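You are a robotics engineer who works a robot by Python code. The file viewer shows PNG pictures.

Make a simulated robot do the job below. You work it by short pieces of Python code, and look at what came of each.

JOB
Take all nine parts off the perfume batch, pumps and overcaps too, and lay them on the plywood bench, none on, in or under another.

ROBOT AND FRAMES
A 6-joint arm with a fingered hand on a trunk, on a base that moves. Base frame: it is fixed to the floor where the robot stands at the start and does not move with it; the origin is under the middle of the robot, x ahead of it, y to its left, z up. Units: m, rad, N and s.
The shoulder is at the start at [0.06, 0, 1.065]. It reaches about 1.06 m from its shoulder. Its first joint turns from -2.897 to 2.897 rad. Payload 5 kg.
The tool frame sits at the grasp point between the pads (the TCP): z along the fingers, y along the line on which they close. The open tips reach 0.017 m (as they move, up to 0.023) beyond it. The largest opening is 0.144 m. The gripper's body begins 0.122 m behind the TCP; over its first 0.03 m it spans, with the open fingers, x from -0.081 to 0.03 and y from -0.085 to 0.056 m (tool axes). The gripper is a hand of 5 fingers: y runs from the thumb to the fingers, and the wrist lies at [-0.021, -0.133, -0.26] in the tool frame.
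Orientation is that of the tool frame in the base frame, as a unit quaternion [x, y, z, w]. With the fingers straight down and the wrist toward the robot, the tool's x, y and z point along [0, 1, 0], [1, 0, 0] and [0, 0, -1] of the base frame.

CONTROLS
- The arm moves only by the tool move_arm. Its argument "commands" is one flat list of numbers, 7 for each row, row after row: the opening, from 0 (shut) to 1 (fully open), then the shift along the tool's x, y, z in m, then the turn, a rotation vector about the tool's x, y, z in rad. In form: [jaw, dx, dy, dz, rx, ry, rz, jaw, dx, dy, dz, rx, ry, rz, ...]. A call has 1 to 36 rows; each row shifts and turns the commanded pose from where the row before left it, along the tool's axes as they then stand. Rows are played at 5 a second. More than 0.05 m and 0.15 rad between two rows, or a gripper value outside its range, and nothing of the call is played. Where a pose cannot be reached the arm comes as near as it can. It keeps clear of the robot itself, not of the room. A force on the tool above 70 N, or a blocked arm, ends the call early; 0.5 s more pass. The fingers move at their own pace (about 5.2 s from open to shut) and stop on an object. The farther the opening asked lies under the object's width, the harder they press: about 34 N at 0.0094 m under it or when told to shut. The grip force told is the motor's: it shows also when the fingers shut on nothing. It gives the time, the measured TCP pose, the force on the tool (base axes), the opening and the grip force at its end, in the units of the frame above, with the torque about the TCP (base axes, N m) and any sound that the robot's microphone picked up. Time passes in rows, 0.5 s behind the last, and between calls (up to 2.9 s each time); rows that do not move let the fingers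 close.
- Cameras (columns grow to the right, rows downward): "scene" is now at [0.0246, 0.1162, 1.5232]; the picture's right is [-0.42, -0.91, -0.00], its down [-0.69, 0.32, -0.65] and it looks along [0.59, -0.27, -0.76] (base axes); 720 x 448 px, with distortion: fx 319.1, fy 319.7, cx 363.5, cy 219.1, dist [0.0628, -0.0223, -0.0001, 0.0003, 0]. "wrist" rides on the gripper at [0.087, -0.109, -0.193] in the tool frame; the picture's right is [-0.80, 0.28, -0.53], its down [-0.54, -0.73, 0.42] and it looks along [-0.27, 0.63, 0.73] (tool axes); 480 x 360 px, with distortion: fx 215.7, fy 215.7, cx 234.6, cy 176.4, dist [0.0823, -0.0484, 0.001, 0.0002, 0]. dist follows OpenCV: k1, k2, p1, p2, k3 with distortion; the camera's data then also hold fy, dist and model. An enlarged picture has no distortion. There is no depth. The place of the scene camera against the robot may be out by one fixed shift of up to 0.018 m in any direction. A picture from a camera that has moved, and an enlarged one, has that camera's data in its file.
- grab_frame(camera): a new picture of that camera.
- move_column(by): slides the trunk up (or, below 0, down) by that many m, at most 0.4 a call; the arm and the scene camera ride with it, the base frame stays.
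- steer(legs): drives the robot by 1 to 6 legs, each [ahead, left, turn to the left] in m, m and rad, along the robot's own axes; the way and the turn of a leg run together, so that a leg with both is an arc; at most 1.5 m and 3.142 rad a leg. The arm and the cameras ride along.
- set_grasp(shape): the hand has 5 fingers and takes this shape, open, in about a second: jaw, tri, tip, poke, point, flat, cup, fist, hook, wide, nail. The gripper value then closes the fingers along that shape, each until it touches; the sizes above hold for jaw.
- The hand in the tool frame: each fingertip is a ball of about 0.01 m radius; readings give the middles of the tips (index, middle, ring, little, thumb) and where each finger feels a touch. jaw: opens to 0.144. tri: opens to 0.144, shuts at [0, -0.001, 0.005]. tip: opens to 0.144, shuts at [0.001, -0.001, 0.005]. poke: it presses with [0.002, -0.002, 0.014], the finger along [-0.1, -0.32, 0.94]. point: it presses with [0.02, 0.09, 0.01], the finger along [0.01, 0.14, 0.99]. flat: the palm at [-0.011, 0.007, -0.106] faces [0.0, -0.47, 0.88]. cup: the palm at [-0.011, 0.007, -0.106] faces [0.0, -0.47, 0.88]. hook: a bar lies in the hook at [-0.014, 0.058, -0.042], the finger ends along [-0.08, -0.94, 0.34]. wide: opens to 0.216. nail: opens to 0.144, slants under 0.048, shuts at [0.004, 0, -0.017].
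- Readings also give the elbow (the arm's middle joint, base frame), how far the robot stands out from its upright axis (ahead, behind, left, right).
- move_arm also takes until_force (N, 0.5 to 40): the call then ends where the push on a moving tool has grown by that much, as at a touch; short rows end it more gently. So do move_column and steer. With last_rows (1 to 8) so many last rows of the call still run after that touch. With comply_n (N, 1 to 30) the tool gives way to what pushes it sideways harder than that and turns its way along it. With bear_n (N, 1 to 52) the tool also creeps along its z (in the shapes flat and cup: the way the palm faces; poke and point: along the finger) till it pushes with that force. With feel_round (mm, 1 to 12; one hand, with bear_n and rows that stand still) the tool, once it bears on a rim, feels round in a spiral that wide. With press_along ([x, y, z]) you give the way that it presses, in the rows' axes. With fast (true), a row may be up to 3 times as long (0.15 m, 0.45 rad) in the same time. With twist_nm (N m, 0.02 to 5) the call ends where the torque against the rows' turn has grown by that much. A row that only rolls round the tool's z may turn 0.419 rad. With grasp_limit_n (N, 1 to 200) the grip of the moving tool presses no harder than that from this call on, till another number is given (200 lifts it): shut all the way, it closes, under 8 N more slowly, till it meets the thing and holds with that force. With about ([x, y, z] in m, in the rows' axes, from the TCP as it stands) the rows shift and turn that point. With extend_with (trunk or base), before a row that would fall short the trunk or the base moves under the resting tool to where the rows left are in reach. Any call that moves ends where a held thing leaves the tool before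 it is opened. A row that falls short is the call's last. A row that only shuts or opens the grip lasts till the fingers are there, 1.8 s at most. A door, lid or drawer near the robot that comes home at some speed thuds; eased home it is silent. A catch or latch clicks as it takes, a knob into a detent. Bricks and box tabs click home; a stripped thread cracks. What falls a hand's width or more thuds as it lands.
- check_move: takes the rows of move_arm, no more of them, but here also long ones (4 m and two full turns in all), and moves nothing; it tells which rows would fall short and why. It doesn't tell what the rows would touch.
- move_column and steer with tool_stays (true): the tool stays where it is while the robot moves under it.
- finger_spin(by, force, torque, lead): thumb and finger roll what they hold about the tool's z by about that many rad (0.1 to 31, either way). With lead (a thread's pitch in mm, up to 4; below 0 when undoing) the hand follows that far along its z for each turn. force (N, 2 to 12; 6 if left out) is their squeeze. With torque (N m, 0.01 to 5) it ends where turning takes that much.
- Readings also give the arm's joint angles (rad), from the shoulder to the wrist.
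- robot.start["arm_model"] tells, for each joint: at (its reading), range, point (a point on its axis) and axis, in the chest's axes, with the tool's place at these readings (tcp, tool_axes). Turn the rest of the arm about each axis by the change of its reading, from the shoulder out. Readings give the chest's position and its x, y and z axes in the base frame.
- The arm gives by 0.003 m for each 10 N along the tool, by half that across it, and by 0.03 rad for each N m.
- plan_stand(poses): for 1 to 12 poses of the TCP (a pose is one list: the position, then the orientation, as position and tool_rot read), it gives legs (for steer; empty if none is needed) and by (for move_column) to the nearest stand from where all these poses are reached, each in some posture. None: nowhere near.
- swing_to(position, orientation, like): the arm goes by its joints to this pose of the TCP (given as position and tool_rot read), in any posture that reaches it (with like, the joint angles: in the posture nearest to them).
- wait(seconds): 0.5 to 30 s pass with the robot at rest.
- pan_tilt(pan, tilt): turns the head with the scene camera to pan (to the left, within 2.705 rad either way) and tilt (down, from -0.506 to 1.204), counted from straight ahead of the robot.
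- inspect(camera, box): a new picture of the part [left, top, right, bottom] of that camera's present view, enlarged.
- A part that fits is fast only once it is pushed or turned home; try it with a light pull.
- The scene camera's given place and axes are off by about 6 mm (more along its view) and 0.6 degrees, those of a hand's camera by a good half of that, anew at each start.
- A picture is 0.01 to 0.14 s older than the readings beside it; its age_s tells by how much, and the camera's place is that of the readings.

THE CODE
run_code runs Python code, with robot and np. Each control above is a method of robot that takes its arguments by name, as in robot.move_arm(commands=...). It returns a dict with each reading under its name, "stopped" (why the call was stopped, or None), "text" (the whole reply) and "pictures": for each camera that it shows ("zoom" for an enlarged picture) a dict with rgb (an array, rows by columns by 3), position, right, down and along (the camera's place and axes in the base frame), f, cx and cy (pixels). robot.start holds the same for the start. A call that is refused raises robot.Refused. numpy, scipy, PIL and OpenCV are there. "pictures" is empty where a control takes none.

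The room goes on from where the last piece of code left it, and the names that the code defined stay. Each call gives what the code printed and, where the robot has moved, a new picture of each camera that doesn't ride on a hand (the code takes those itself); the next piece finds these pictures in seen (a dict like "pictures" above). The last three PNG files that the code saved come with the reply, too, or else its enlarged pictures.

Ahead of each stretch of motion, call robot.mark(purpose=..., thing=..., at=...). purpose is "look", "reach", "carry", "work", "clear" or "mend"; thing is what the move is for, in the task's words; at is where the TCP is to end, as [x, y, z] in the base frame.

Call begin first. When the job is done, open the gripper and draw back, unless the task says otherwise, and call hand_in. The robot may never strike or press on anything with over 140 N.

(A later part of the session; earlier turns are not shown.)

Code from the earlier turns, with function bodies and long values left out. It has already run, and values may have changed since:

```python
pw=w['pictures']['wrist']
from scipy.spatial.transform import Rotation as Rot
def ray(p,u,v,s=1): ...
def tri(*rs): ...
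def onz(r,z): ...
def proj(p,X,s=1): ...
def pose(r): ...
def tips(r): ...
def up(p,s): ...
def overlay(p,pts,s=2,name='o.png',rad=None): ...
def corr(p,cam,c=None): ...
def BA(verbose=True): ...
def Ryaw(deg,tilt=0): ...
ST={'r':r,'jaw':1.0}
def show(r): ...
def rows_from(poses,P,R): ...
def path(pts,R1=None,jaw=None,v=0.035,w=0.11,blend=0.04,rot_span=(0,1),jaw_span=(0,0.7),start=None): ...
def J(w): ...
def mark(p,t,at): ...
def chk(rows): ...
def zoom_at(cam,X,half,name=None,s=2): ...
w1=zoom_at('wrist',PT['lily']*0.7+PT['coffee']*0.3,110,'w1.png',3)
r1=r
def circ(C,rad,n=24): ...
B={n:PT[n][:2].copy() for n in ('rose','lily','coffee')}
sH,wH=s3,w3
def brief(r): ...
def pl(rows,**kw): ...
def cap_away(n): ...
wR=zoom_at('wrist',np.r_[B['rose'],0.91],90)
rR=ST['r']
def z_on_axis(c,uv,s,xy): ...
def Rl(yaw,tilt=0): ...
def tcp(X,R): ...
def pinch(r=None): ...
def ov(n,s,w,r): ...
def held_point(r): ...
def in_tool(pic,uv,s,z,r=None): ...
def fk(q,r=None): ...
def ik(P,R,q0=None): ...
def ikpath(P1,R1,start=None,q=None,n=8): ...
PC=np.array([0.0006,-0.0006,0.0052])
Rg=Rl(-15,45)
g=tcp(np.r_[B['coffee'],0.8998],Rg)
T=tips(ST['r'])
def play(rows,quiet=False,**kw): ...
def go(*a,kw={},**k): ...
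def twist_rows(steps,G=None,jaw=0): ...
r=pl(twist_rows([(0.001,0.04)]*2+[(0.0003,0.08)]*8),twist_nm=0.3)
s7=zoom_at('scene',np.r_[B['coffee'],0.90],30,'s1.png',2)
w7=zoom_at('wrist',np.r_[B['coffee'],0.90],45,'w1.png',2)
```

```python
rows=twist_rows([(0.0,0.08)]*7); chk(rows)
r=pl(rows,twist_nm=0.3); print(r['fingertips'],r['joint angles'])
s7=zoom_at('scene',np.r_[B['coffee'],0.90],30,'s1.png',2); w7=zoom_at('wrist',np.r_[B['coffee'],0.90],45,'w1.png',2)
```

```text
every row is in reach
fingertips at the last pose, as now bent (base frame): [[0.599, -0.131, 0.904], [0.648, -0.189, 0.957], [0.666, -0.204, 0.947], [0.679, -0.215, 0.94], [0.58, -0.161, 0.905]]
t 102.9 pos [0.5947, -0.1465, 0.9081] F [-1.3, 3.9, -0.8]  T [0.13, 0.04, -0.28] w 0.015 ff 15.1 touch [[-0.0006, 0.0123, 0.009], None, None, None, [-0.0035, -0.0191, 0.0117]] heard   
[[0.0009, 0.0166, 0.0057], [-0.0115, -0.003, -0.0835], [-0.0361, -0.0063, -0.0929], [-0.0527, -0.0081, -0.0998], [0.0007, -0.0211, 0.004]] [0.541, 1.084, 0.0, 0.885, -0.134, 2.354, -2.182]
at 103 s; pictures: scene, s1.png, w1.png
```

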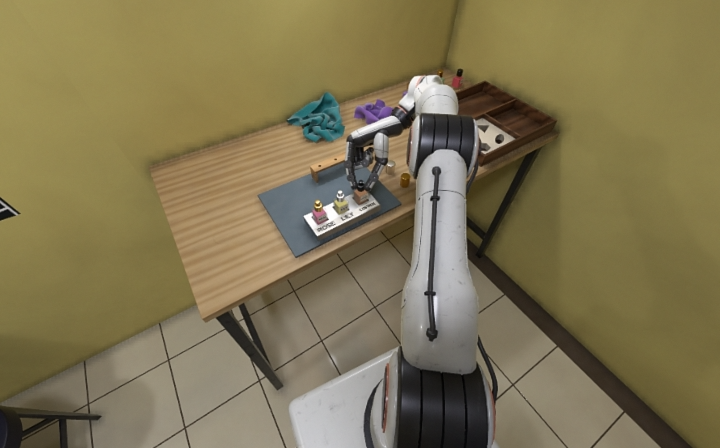

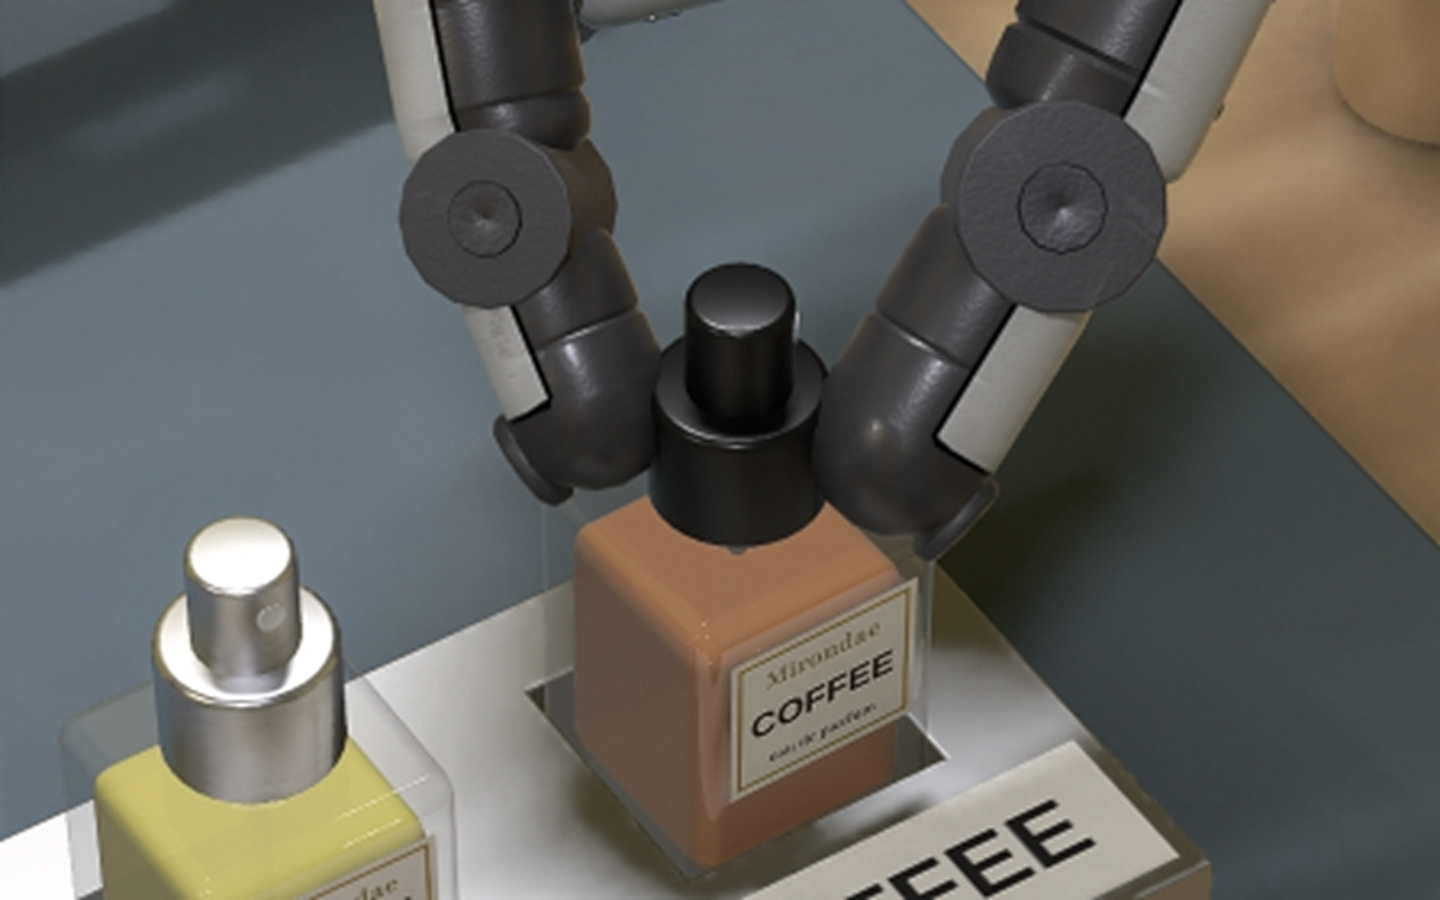

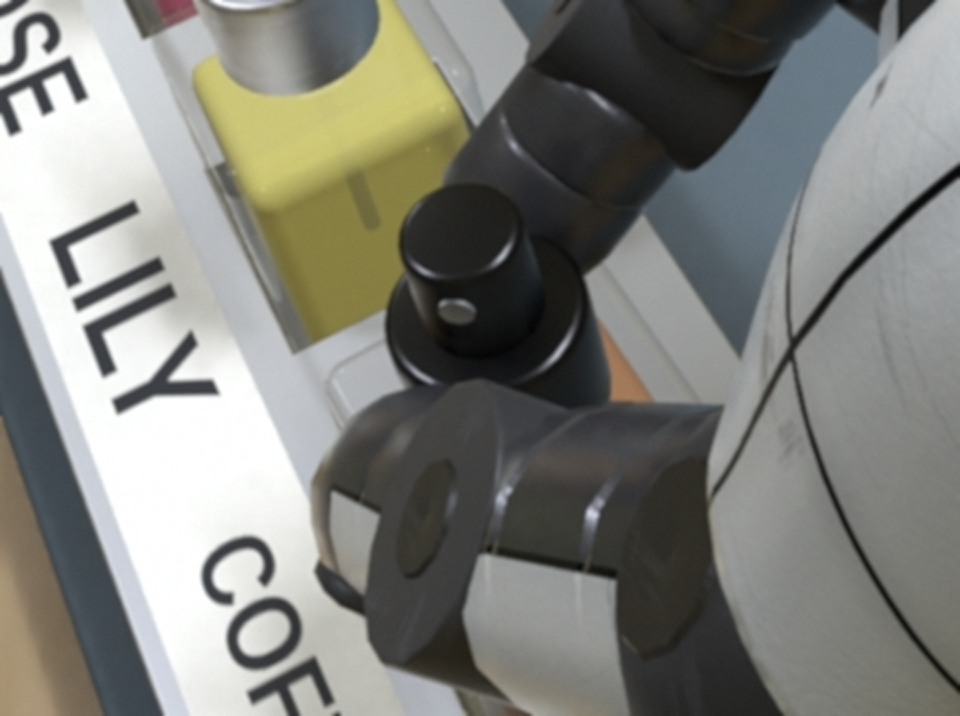

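```python
q0=np.array([0.5,0.29,0,1.96,0.66,0.85,-1.87])
for dzt in (0,0.15):
 for n in ('coffee','rose'):
  for tilt in (0,20,35):
    q=q0; out=[]
    q,_=ik(np.r_[B[n],0.907+dzt],Rl(40,tilt),q); qq=q
    for yaw in (60,80,95):
        qq,e=ik(np.r_[B[n],0.907+dzt],Rl(yaw,tilt),qq)
    out.append((95,qq[[3,4,5,6]].round(2).tolist()))
    for yaw in range(30,-81,-10):
        q,e=ik(np.r_[B[n],0.907+dzt],Rl(yaw,tilt),q)
        if yaw in (0,-20,-40,-60,-80): out.append((yaw,q[[3,4,5,6]].round(2).tolist()))
    print(dzt,n,tilt,out)
cH=corr(sH,'scene')
for uv in ((523,692),(688,880),(942,757)): print('pocket',onz(ray(cH,*uv,2),0.8548))
u=np.array([0.990,0.139]);v=np.array([-0.139,0.990])
print('shoulder',z_on_axis(cH,(549,495),2,B['coffee']+0.0158*(u+v)),z_on_axis(cH,(930,562),2,B['coffee']-0.0158*(u+v)))
print('tube end',z_on_axis(corr(w7,'wrist'),(372,225),2,B['lily']))
```

```text
0 coffee 0 [(95, [1.38, -0.0, 1.84, -2.87]), (0, [2.17, 0.9, 0.36, -1.38]), (-20, [2.22, -0.32, 0.15, 0.29]), (-40, [2.2, -1.16, 0.45, 1.32]), (-60, [2.1, -1.21, 0.79, 1.53]), (-80, [1.96, -1.19, 1.12, 1.64])]
0 coffee 20 [(95, [0.98, -0.38, 2.31, -2.81]), (0, [2.05, 0.95, 0.78, -1.56]), (-20, [2.22, 1.27, 0.43, -1.37]), (-40, [2.32, 2.07, 0.05, -1.61]), (-60, [2.33, 1.76, -0.37, -0.72]), (-80, [2.24, 2.12, -0.75, -0.49])]
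0 coffee 35 [(95, [0.63, -1.12, 3.14, -3.3]), (0, [1.96, 0.93, 1.07, -1.61]), (-20, [2.2, 1.35, 0.75, -1.56]), (-40, [2.38, 2.03, 0.44, -1.73]), (-60, [2.46, 3.44, 0.33, -2.68]), (-80, [2.42, 4.33, 0.63, -3.3])]
0 rose 0 [(95, [1.65, 0.19, 1.6, -2.69]), (0, [2.32, 0.51, 0.15, -0.66]), (-20, [2.32, -1.13, 0.33, 1.25]), (-40, [2.25, -1.24, 0.68, 1.53]), (-60, [2.13, -1.21, 1.01, 1.66]), (-80, [1.97, -1.16, 1.31, 1.74])]
0 rose 20 [(95, [1.32, -0.11, 2.0, -2.55]), (0, [2.28, 1.19, 0.56, -1.49]), (-20, [2.4, 1.65, 0.19, -1.4]), (-40, [2.44, 1.55, -0.24, -0.7]), (-60, [2.39, 1.99, -0.64, -0.53]), (-80, [2.25, 2.33, -1.0, -0.28])]
0 rose 35 [(95, [1.03, -0.37, 2.39, -2.58]), (0, [2.23, 1.2, 0.88, -1.63]), (-20, [2.43, 1.75, 0.57, -1.67]), (-40, [2.55, 2.89, 0.34, -2.27]), (-60, [2.55, 4.13, 0.53, -3.16]), (-80, [2.43, 4.58, 0.89, -3.39])]
0.15 coffee 0 [(95, [1.18, -0.2, 2.22, -2.91]), (0, [1.99, 0.28, 0.7, -0.9]), (-20, [2.03, -0.23, 0.59, -0.04]), (-40, [2.01, -0.76, 0.77, 0.68]), (-60, [1.92, -1.02, 1.08, 1.06]), (-80, [1.78, -1.15, 1.41, 1.25])]
0.15 coffee 20 [(95, [0.76, -1.04, 3.14, -3.38]), (0, [1.9, 0.57, 1.02, -1.19]), (-20, [2.06, 0.54, 0.67, -0.69]), (-40, [2.15, -0.01, 0.45, 0.27]), (-60, [2.16, -0.81, 0.62, 1.28]), (-80, [2.08, -1.12, 0.99, 1.69])]
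0.15 coffee 35 [(95, [0.84, -1.09, 3.14, -3.25]), (0, [1.84, 0.67, 1.25, -1.31]), (-20, [2.07, 0.87, 0.87, -1.02]), (-40, [2.24, 0.9, 0.44, -0.53]), (-60, [2.32, -0.6, 0.24, 1.39]), (-80, [2.28, -1.28, 0.7, 2.15])]
0.15 rose 0 [(95, [1.47, 0.01, 1.94, -2.66]), (0, [2.13, -0.02, 0.6, -0.35]), (-20, [2.13, -0.62, 0.69, 0.5]), (-40, [2.06, -0.97, 0.98, 0.98]), (-60, [1.94, -1.12, 1.31, 1.23]), (-80, [1.79, -1.2, 1.63, 1.37])]
0.15 rose 20 [(95, [1.14, -0.33, 2.41, -2.65]), (0, [2.12, 0.59, 0.8, -0.92]), (-20, [2.23, 0.26, 0.5, -0.14]), (-40, [2.26, -0.61, 0.54, 1.02]), (-60, [2.21, -1.06, 0.89, 1.6]), (-80, [2.08, -1.21, 1.27, 1.85])]
0.15 rose 35 [(95, [0.9, -0.98, 3.14, -3.09]), (0, [2.11, 0.81, 1.02, -1.16]), (-20, [2.29, 0.92, 0.62, -0.76]), (-40, [2.4, 0.19, 0.23, 0.49]), (-60, [2.4, -1.17, 0.56, 2.02]), (-80, [2.29, -1.36, 1.05, 2.28])]
pocket [ 0.6072 -0.1245  0.8548]
pocket [ 0.5715 -0.1298  0.8548]
pocket [ 0.5767 -0.165   0.8548]
shoulder [ 0.6043 -0.1276  0.889 ] [ 0.5774 -0.1633  0.8875]
tube end [ 0.5826 -0.0815  0.8498]
at 103 s; pictures: none, as the robot has not moved
```

```python
PC=np.array([0.0006,-0.001,0.005])
def pivot_rows(X1,y0,t0,y1,t1,jaw,w=0.13):
    P,R=ST['cmd']; X0=P+R@PC
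    ang=np.linalg.norm(Rot.from_matrix(Rl(y0,t0).T@Rl(y1,t1)).as_rotvec()); n=int(np.ceil(ang/w))+1
    sp=np.minimum(1,np.minimum(np.arange(1,n+1),np.arange(n,0,-1))/2); f=np.cumsum(sp)/sp.sum()
    poses=[]
    for t in f:
        Rn=Rl(y0+(y1-y0)*t,t0+(t1-t0)*t); poses.append((tcp(X0+(np.array(X1)-X0)*t,Rn),Rn,jaw))
    return rows_from(poses,P,R)
mark('work','pump of the COFFEE bottle',np.r_[B['coffee'],0.91])
pl(twist_rows([(-0.0025,-0.03)]))
pl([[J(0.033),0,0,0,0,0,0]])
r=pl(pivot_rows(np.r_[B['coffee'],0.9022],56.6,45,-25,32,J(0.033))); print(pinch(),r['joint angles'])
s7=zoom_at('scene',np.r_[B['coffee'],0.90],30); w7=zoom_at('wrist',np.r_[B['coffee'],0.90],45); ov('coffee',s7,w7,r)
```

```text
t 103.5 pos [0.5943, -0.1475, 0.9056] F [-1.2, 3.4, 1.1]  T [0.14, 0.06, -0.14] w 0.015 ff 15.5 touch [[-0.0004, 0.0121, 0.0083], None, None, None, [-0.0033, -0.0179, 0.0115]] heard   
t 105.0 pos [0.5951, -0.1485, 0.9054] F [-0.8, 0.3, 0.5] [-0.35, 0.97, 0.13] T [-0.01, 0.01, 0.01] w 0.0353 ff 0.0 touch  heard   
t 108.2 pos [0.5899, -0.1503, 0.9065] F [-0.1, 0.4, 0.9]  T [-0.04, 0.05, -0.02] w 0.0349 ff 0.3 touch  heard   
[ 0.5911 -0.148   0.9027] [0.595, 0.208, 0.0, 2.248, 1.466, 0.613, -1.541]
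[ 0.6159 -0.16    0.904 ] [ 0.5664 -0.1361  0.9015] [ 0.5911 -0.148   0.9027]
at 108 s; pictures: scene, o1.png, o2.png
```

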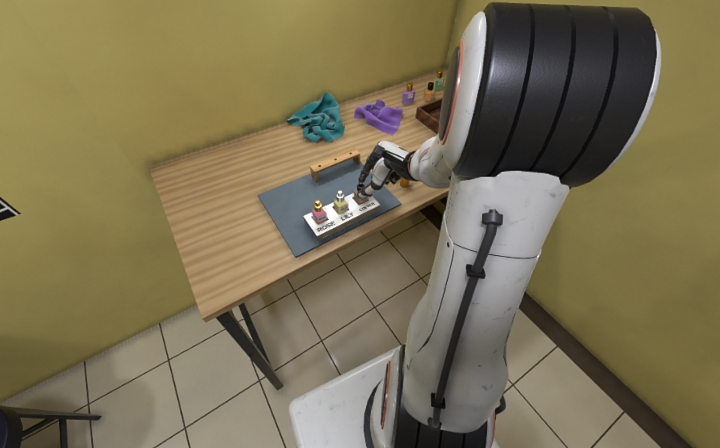

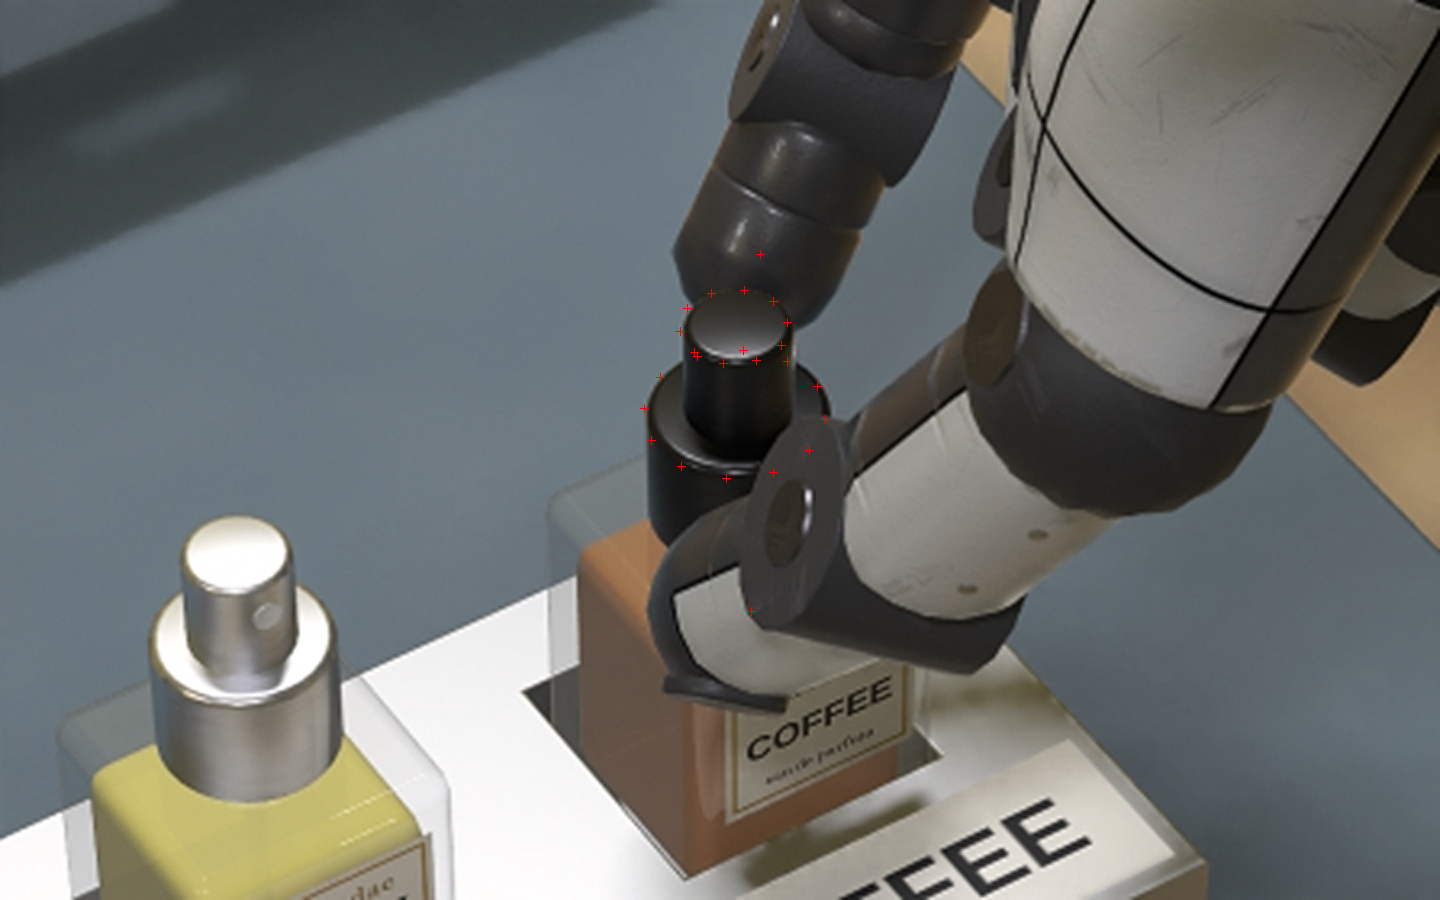

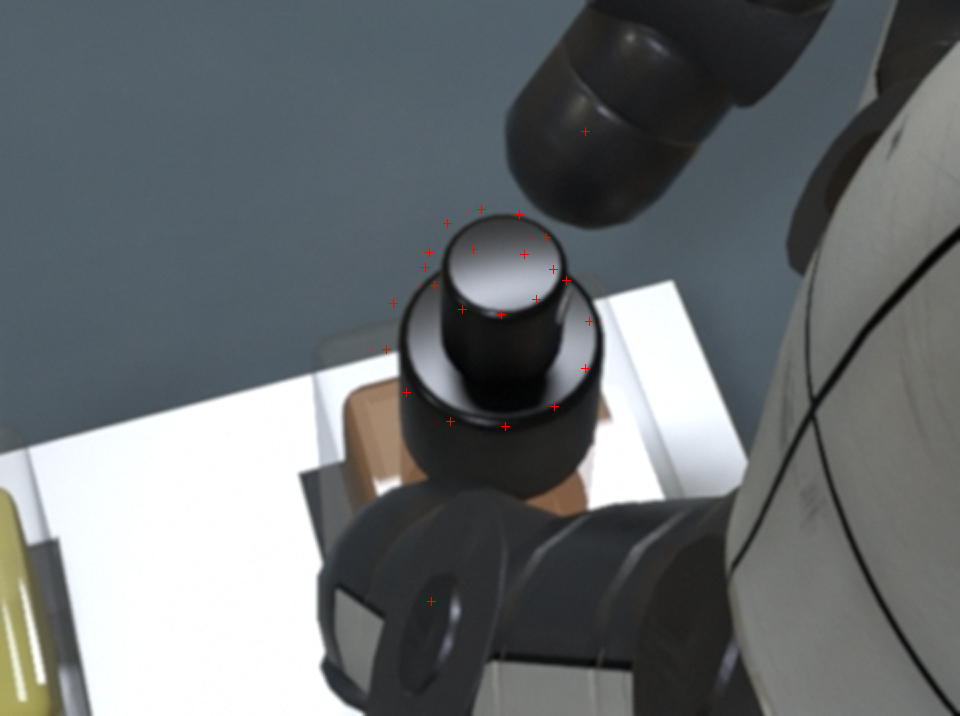

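```python
def close_on(dbase,w=0.024,n=12):
    P,R=ST['cmd']; d=R.T@np.array(dbase)
    return pl([[J(w),*d,0,0,0],[0,0,0,0,0,0,0]],grasp_limit_n=n)
close_on([0.0005,0.001,0])
r=pl(twist_rows([(0.0005,0.06)]+[(0.0003,0.125)]*13+[(0.0003,0.06)]),twist_nm=0.3); print(r['fingertips'],r['joint angles'],pinch())
s7=zoom_at('scene',np.r_[B['coffee'],0.90],30,'s1.png',2); w7=zoom_at('wrist',np.r_[B['coffee'],0.90],45,'w1.png',2)
```

```text
t 109.9 pos [0.5886, -0.1491, 0.9073] F [0.0, 1.2, 1.2]  T [0.0, -0.01, 0.01] w 0.0161 ff 12.0 touch [[0.001, 0.0108, 0.0054], None, None, None, [0.0012, -0.0098, 0.0058]] heard   
t 113.3 pos [0.5934, -0.1461, 0.9101] F [0.1, -1.2, -0.6]  T [0.01, 0.0, -0.07] w 0.0166 ff 11.6 touch [[0.0012, 0.011, 0.0051], None, None, None, [-0.0001, -0.0092, 0.0053]] heard   
[[0.0005, 0.0194, 0.0064], [-0.0121, -0.0036, -0.0825], [-0.0357, -0.0057, -0.093], [-0.0522, -0.0079, -0.0998], [-0.0007, -0.0181, 0.0042]] [0.471, 1.004, 0.0, 0.92, -0.26, 2.332, -2.466] [ 0.5911 -0.1445  0.9056]
at 113 s; pictures: scene, s1.png, w1.png
```

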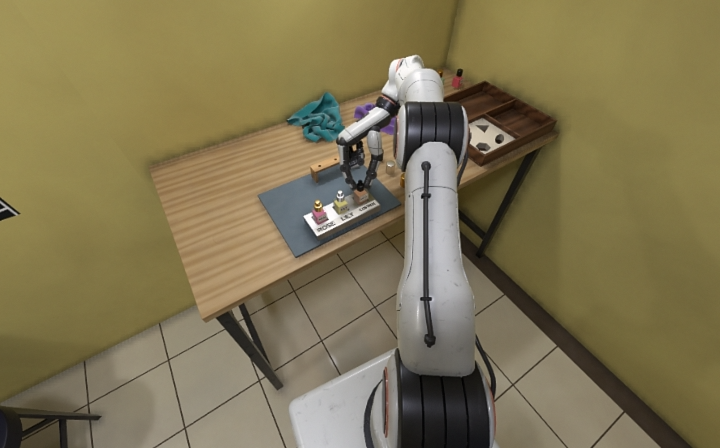

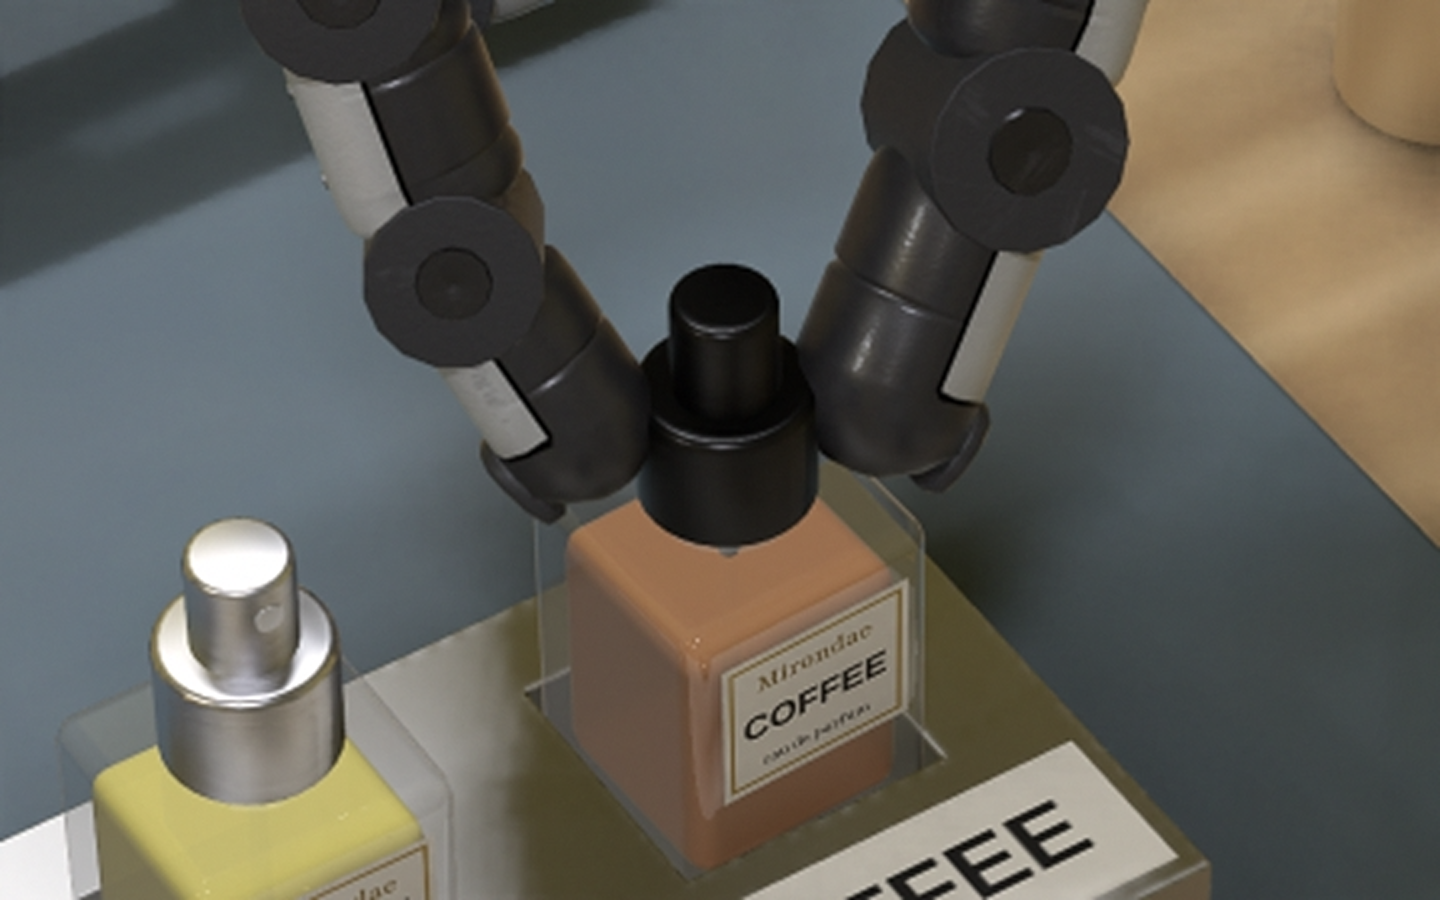

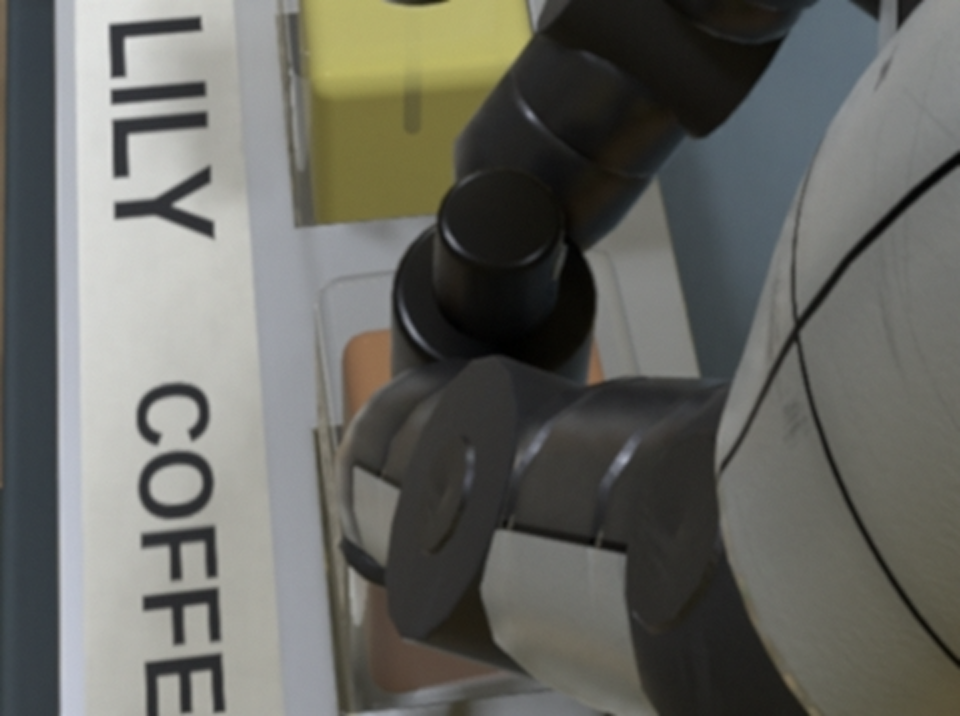

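```python
def yaw_tilt():
    R=ST['cmd'][1]@Rot.from_rotvec([0.05,0,0]).as_matrix()
    return np.degrees(np.arctan2(R[1,1],R[0,1])), np.degrees(np.arcsin(R[2,0]))
def regrip(xy,z,y1=-25,t1=32,drop=0.0025,n=10):
    pl((twist_rows([(-drop,0)]) if drop else [])+[[J(0.032),0,0,0,0,0,0]])
    y0,t0=yaw_tilt()
    pl(pivot_rows(np.r_[xy,z],y0,t0,y1,t1,J(0.032)))
    pre=zoom_at('wrist',np.r_[xy,0.90],45,'pre.png',1)
    r=pl([[0,0,0,0,0,0,0]],grasp_limit_n=n); print('pinch',pinch(),r['fingertips'][0],r['fingertips'][4])
    t=r.get('touch')
    assert t and t[0] and t[4] and r['gripper_width']>0.011, 'bad grip'
def stroke(lift=0.004,deg=100,tw=0.3):
    n=int(np.ceil(np.radians(deg)/0.13))+1; sp=np.r_[0.5,np.ones(n-2),0.5]; sp/=sp.sum()
    return pl(twist_rows([(lift*s,np.radians(deg)*s) for s in sp]),twist_nm=tw)
def look(n,z=0.90):
    global s7,w7
    s7=zoom_at('scene',np.r_[B[n],z],30,'s1.png',1); w7=zoom_at('wrist',np.r_[B[n],z],45,'w1.png',1)
BC=B['coffee']+[0.0003,0.0005]
regrip(BC,0.9025); stroke(); look('coffee')
```

```text
t 115.0 pos [0.5937, -0.1455, 0.9081] F [0.6, 0.2, -0.2]  T [0.0, -0.01, 0.03] w 0.0306 ff 0.1 touch  heard   
t 118.6 pos [0.5896, -0.148, 0.9066] F [0.2, 0.0, -0.3]  T [-0.02, 0.04, 0.01] w 0.034 ff 0.1 touch  heard   
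t 120.3 pos [0.5898, -0.1478, 0.9068] F [-0.3, 0.4, -0.2] [-0.02, 0.09, -0.14] T [0.0, -0.01, 0.01] w 0.0184 ff 9.4 touch [[0.0005, 0.0106, 0.0037], None, None, None, [-0.0011, -0.011, 0.0038]] heard   
pinch [ 0.5924 -0.1449  0.9034] [0.0026, 0.0191, 0.0056] [0.0002, -0.0173, 0.0042]
t 123.8 pos [0.5946, -0.1448, 0.9114] F [0.0, -1.1, -0.7]  T [-0.04, 0.02, 0.0] w 0.0184 ff 9.9 touch [[-0.0002, 0.011, 0.0039], None, None, None, [-0.0034, -0.0091, 0.003]] heard
at 124 s; pictures: scene, pre.png, s1.png, w1.png
```

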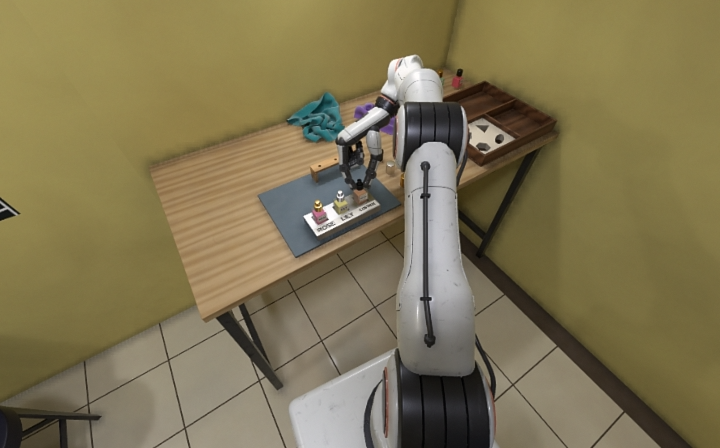

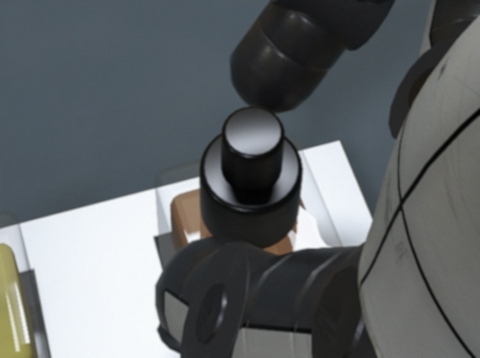

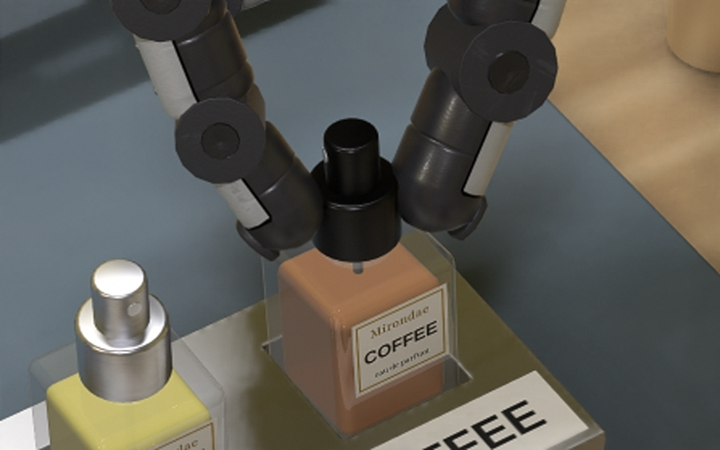

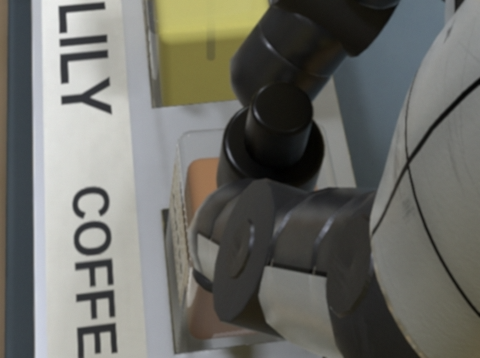

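```python
from scipy.ndimage import map_coordinates, gaussian_filter
CT=np.array([0.0872,-0.1098,-0.1925]); CA=np.array([[-0.7972,0.2830,-0.5333],[0,0,0],[-0.2678,0.6258,0.7325]]); CA[1]=np.cross(CA[2],CA[0])
def wrist_rel(box=(190,183,280,251)):
    z=robot.inspect(camera='wrist',box=list(box))['pictures']['zoom']
    P,R=ST['cmd']; q=dict(z); q['position']=P+R@CT; q['right'],q['down'],q['along']=(R@CA.T).T
    return corr(q,'wrist')
def projN(p,X):
    d=X-p['position']; w=d@p['along']; return np.stack([p['cx']+p['f']*(d@p['right'])/w,p['cy']+p['f']*(d@p['down'])/w],-1)
def pump_model(p,xy,dz):
    a0=np.arctan2(*(p['position'][:2]-xy)[::-1]); S=[]
    def arc(r,z,a1,a2,n): a=a0+np.radians(np.linspace(a1,a2,n)); return np.c_[xy[0]+r*np.cos(a),xy[1]+r*np.sin(a),np.full(n,z+dz)]
    S+=[arc(0.006,0.9195,90,270,16),arc(0.0102,0.906,90,125,6),arc(0.0102,0.906,235,270,6)]
    for sg in (1,-1):
        a=a0+sg*np.radians(86)
        S.append(np.c_[np.full(8,xy[0]+0.0102*np.cos(a)),np.full(8,xy[1]+0.0102*np.sin(a)),np.linspace(0.893,0.905,8)+dz])
    return S
def fit_pump(p,xy,dz=0,name='pre.png'):
    im=p['rgb'].astype(float)**0.5; gx=gaussian_filter(im,(1.3,1.3,0),order=(0,1,0)); gy=gaussian_filter(im,(1.3,1.3,0),order=(1,0,0))
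    S=pump_model(p,xy,dz); N=[]
    for s in S:
        t=np.gradient(projN(p,s),axis=0); t/=np.linalg.norm(t,axis=1)[:,None]; N.append(np.c_[t[:,1],-t[:,0]])
    X=np.vstack(S);N=np.vstack(N); gr=np.arange(-0.007,0.0071,0.00025); D=np.array([[a,b,0] for a in gr for b in gr])
    U=projN(p,X[None]+D[:,None]); sc=0
    for c in range(3): sc=sc+(map_coordinates(gx[...,c],[U[...,1],U[...,0]],order=1)*N[:,0]+map_coordinates(gy[...,c],[U[...,1],U[...,0]],order=1)*N[:,1])**2
    sc=(sc**0.25).mean(1); d=D[sc.argmax()]
    P,R=ST['cmd']; T=P+np.array(ST['r']['fingertips'])@R.T
    overlay(p,list((X+d)[::2])+[T[0],T[4],P+R@PC],2,name)
    e=np.r_[xy+d[:2]-(P+R@PC)[:2],0]; a=R[:,1]*[1,1,0]; a/=np.linalg.norm(a); b=np.array([-a[1],a[0],0])
    print('collar at',xy+d[:2],'along pinch %.4f, to the left %.4f'%(e@a,e@b),'score',sc.max().round(2),np.median(sc).round(2))
    return e,a,b
def swing_back(xy,z,y1=-25,t1=32,drop=0.0025):
    pl((twist_rows([(-drop,0)]) if drop else [])+[[J(0.032),0,0,0,0,0,0]])
    y0,t0=yaw_tilt()
    return pl(pivot_rows(np.r_[xy,z],y0,t0,y1,t1,J(0.032)))
swing_back(B['coffee']+[-0.0007,-0.0015],0.9032); print(pinch())
e,a,b=fit_pump(wrist_rel(),B['coffee'],0.0015)
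s7=zoom_at('scene',np.r_[B['coffee'],0.90],30,'s1.png',2)
```

```text
t 125.4 pos [0.5938, -0.1453, 0.9094] F [-0.1, 0.9, -0.2]  T [0.01, 0.01, -0.01] w 0.0317 ff 0.1 touch  heard   
t 129.0 pos [0.5883, -0.149, 0.9078] F [0.6, -0.1, -0.4]  T [0.0, 0.03, 0.03] w 0.0348 ff 0.0 touch  heard   
[ 0.5902 -0.1426  0.905 ]
collar at [ 0.5919 -0.1458] along pinch 0.0015, to the left 0.0016 score 1.36 0.47
at 129 s; pictures: scene, pre.png, s1.png
```

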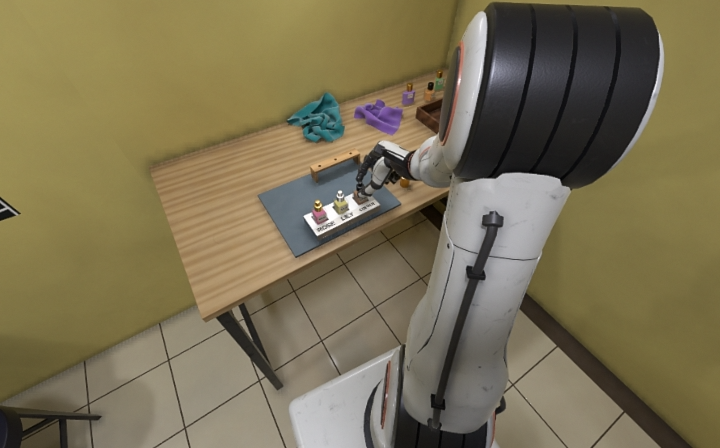

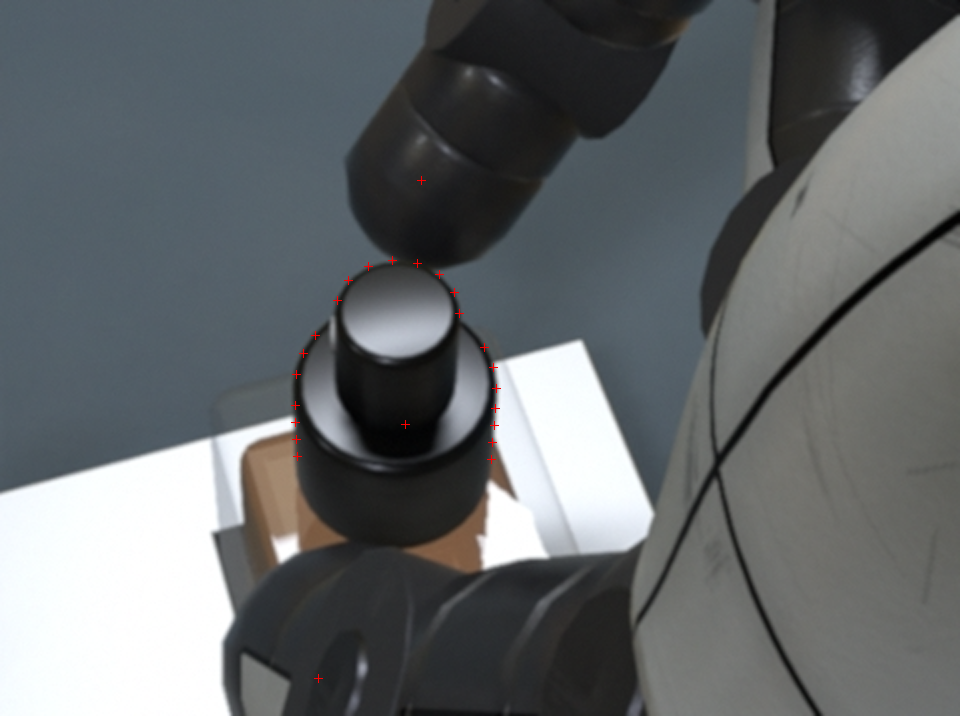

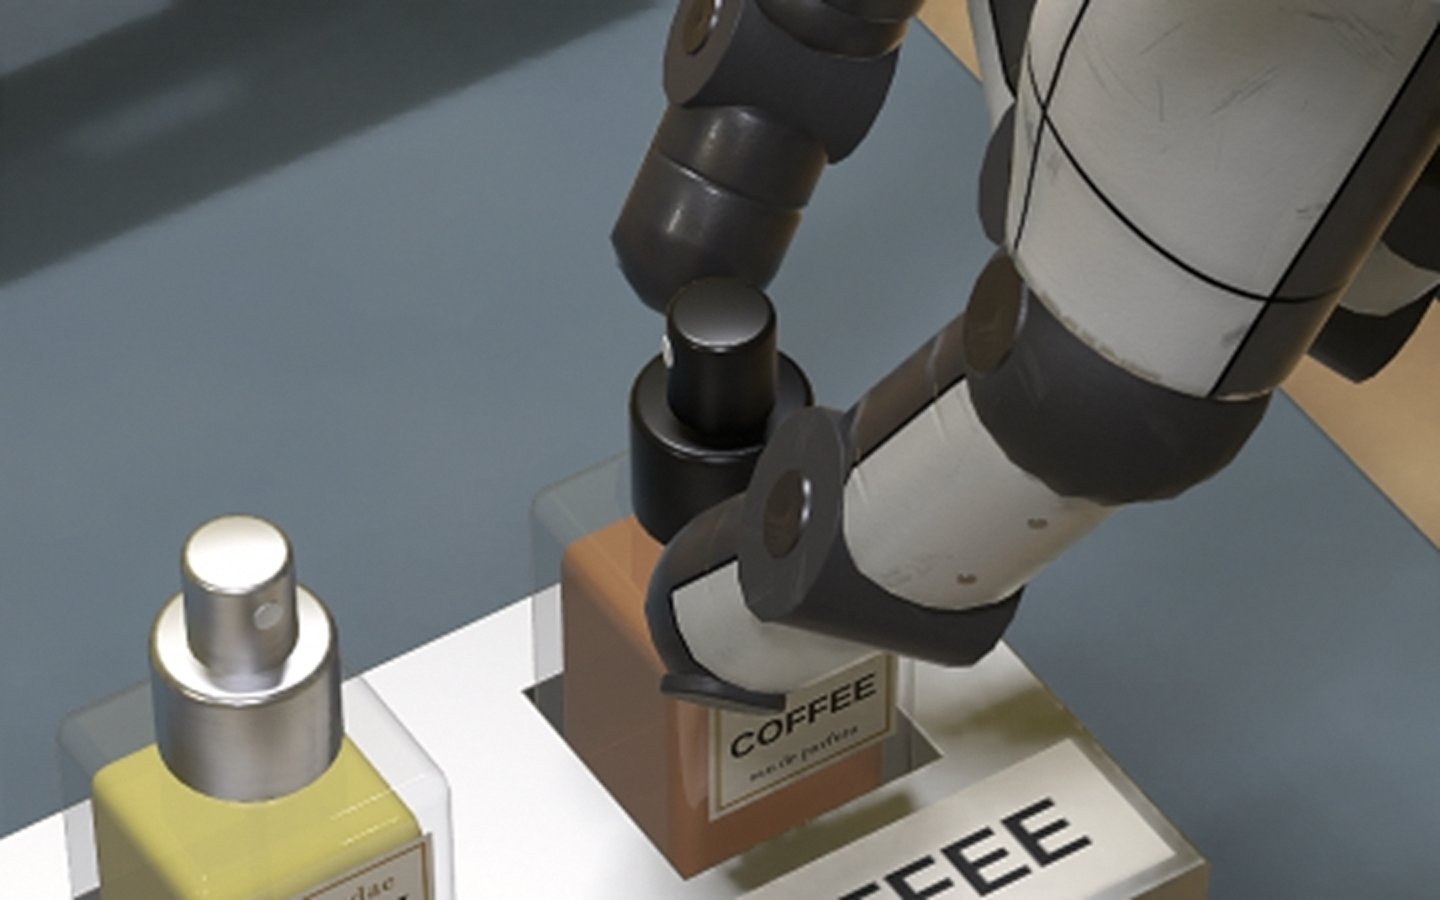

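```python
print(ST['r']['text'])
```

```text
time: 129.0
position: [0.5883, -0.149, 0.9078]
tool_rot: [0.813, 0.511, 0.245, -0.132]
ft_force: [0.6, -0.1, -0.4]
ft_torque: [0.0, 0.03, 0.03]
gripper_width: 0.0348
finger_force: 0.0
shape: tip
fingertips: [[0.0077, 0.0261, 0.0062], [-0.0191, -0.0064, -0.0664], [-0.0347, -0.0103, -0.0783], [-0.0525, -0.0117, -0.0882], [0.0004, -0.0286, 0.0055]]
joint angles: [0.6, 0.202, 0.0, 2.246, 1.447, 0.621, -1.524]
elbow: [0.1509, -0.0628, 1.4035]
joints allow a turn about the tool's z of: [0.175, -1.571]
trunk travel left (down, up): [-0.474, 0.116]
robot x, y, heading: [-0.0011, 0.0014, -0.001]
stands out: [0.642, 0.319, 0.319, 0.319]
chest position: [0.0002, 0.0006, 1.0639]
chest axes: [[1.0, 0.0, -0.0007], [0.0, 1.0, 0.0002], [0.0007, -0.0002, 1.0]]
head pan, tilt: [-0.433, 0.866]
at 129 s; pictures: none, as the robot has not moved
```

```python
P,R=ST['cmd']; d=R.T@(e*0.8)
r=pl([[J(0.026),*d,0,0,0]]); print(r['fingertips'])
e,a,b=fit_pump(wrist_rel(),B['coffee'],0.0015)
```

```text
t 129.5 pos [0.5916, -0.1478, 0.9081] F [0.2, 0.5, 0.3]  T [-0.02, -0.02, -0.02] w 0.0331 ff 0.2 touch  heard   
[[0.0077, 0.0261, 0.0062], [-0.0191, -0.0064, -0.0664], [-0.0347, -0.0103, -0.0783], [-0.0525, -0.0117, -0.0882], [-0.0002, -0.0254, 0.0053]]
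collar at [ 0.5914 -0.1458] along pinch -0.0002, to the left -0.0003 score 1.43 0.46
at 130 s; pictures: scene, pre.png
```

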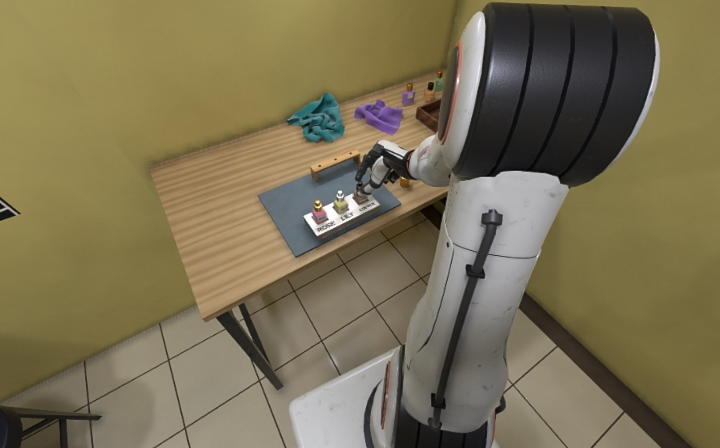

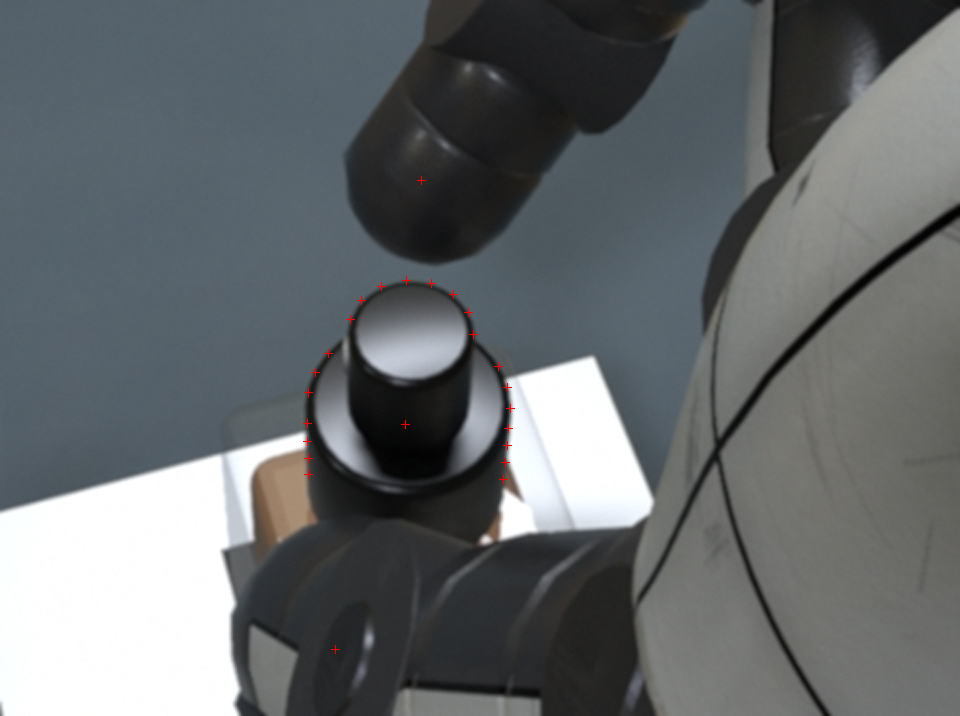

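```python
mark('mend','pump of the COFFEE bottle',ST['cmd'][0])
r=pl([[J(0.045),0,0,0,0,0,0]]); print(r['fingertips'])
r=pl([[J(0.026),0,0,0,0,0,0]]); print(r['fingertips'])
e,a,b=fit_pump(wrist_rel(),B['coffee'],0.0015)
```

```text
t 130.5 pos [0.5914, -0.1478, 0.9081] F [0.0, 0.8, 0.1] [-0.34, 0.33, 0.09] T [0.01, 0.02, 0.05] w 0.0492 ff 0.0 touch  heard   
[[0.0098, 0.0331, 0.0061], [-0.0191, -0.0065, -0.0676], [-0.0362, -0.0101, -0.0785], [-0.0522, -0.0118, -0.0877], [0.0002, -0.0333, 0.0049]]
t 133.3 pos [0.5906, -0.1491, 0.9072] F [-1.4, 1.0, 0.7] [-0.24, 0.21, 0.29] T [-0.01, 0.04, -0.01] w 0.0319 ff 5.2 touch [[0.0044, 0.0164, 0.0039], None, None, None, [-0.0033, -0.0136, 0.0108]] heard  STOP stopped in row 1: the held thing left the tool; the commanded pose is now the measured one
[[0.0037, 0.0246, 0.0045], [-0.0144, -0.0051, -0.0783], [-0.0349, -0.0075, -0.0877], [-0.0514, -0.0089, -0.0961], [0.001, -0.0163, 0.0031]]
collar at [ 0.5979 -0.1486] along pinch 0.0072, to the left 0.0006 score 1.16 0.39
at 133 s; pictures: scene, pre.png
```

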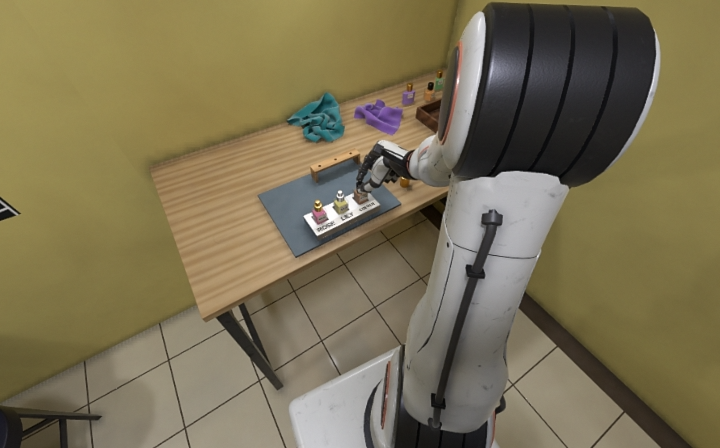

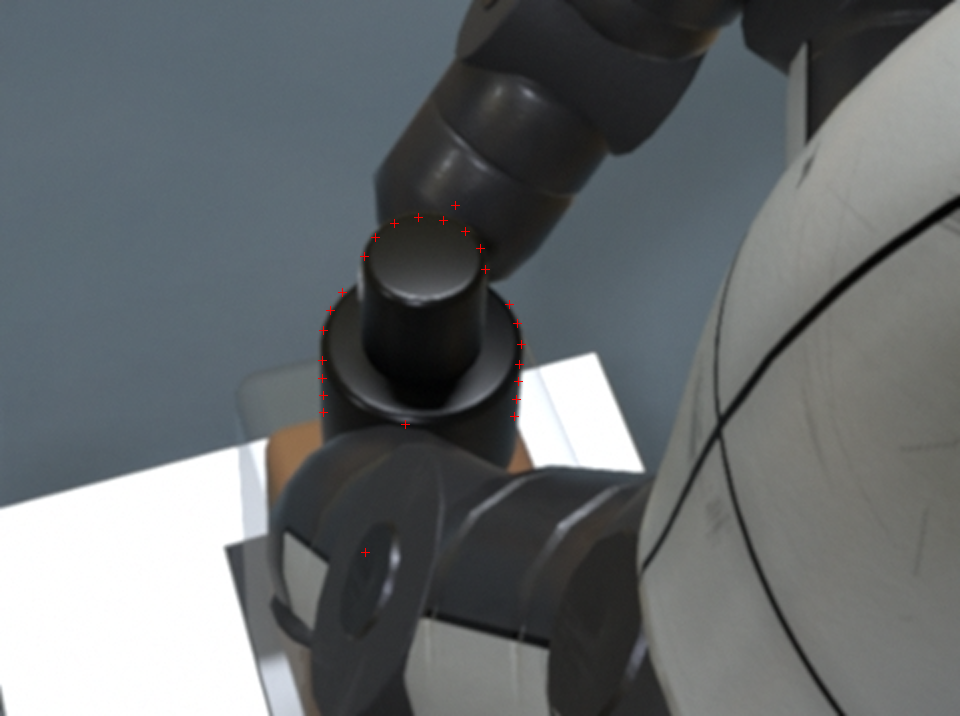

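```python
r=pl([[J(0.038),0,0,0,0,0,0]]); print(r['fingertips'])
e,a,b=fit_pump(wrist_rel(),B['coffee'],0.0015)
s7=zoom_at('scene',np.r_[B['coffee'],0.93],50,'s1.png',2)
```

```text
t 134.4 pos [0.5908, -0.1483, 0.9073] F [-0.5, 0.1, 0.4] [-0.41, 0.26, 0.03] T [0.01, 0.0, 0.0] w 0.0368 ff 0.0 touch  heard   
[[-0.0005, 0.0303, 0.0062], [-0.0122, -0.0046, -0.068], [-0.0351, -0.011, -0.0792], [-0.0515, -0.0115, -0.0879], [-0.0004, -0.0313, 0.004]]
collar at [ 0.5909 -0.1476] along pinch 0.0004, to the left -0.0017 score 1.45 0.44
at 134 s; pictures: scene, pre.png, s1.png
```

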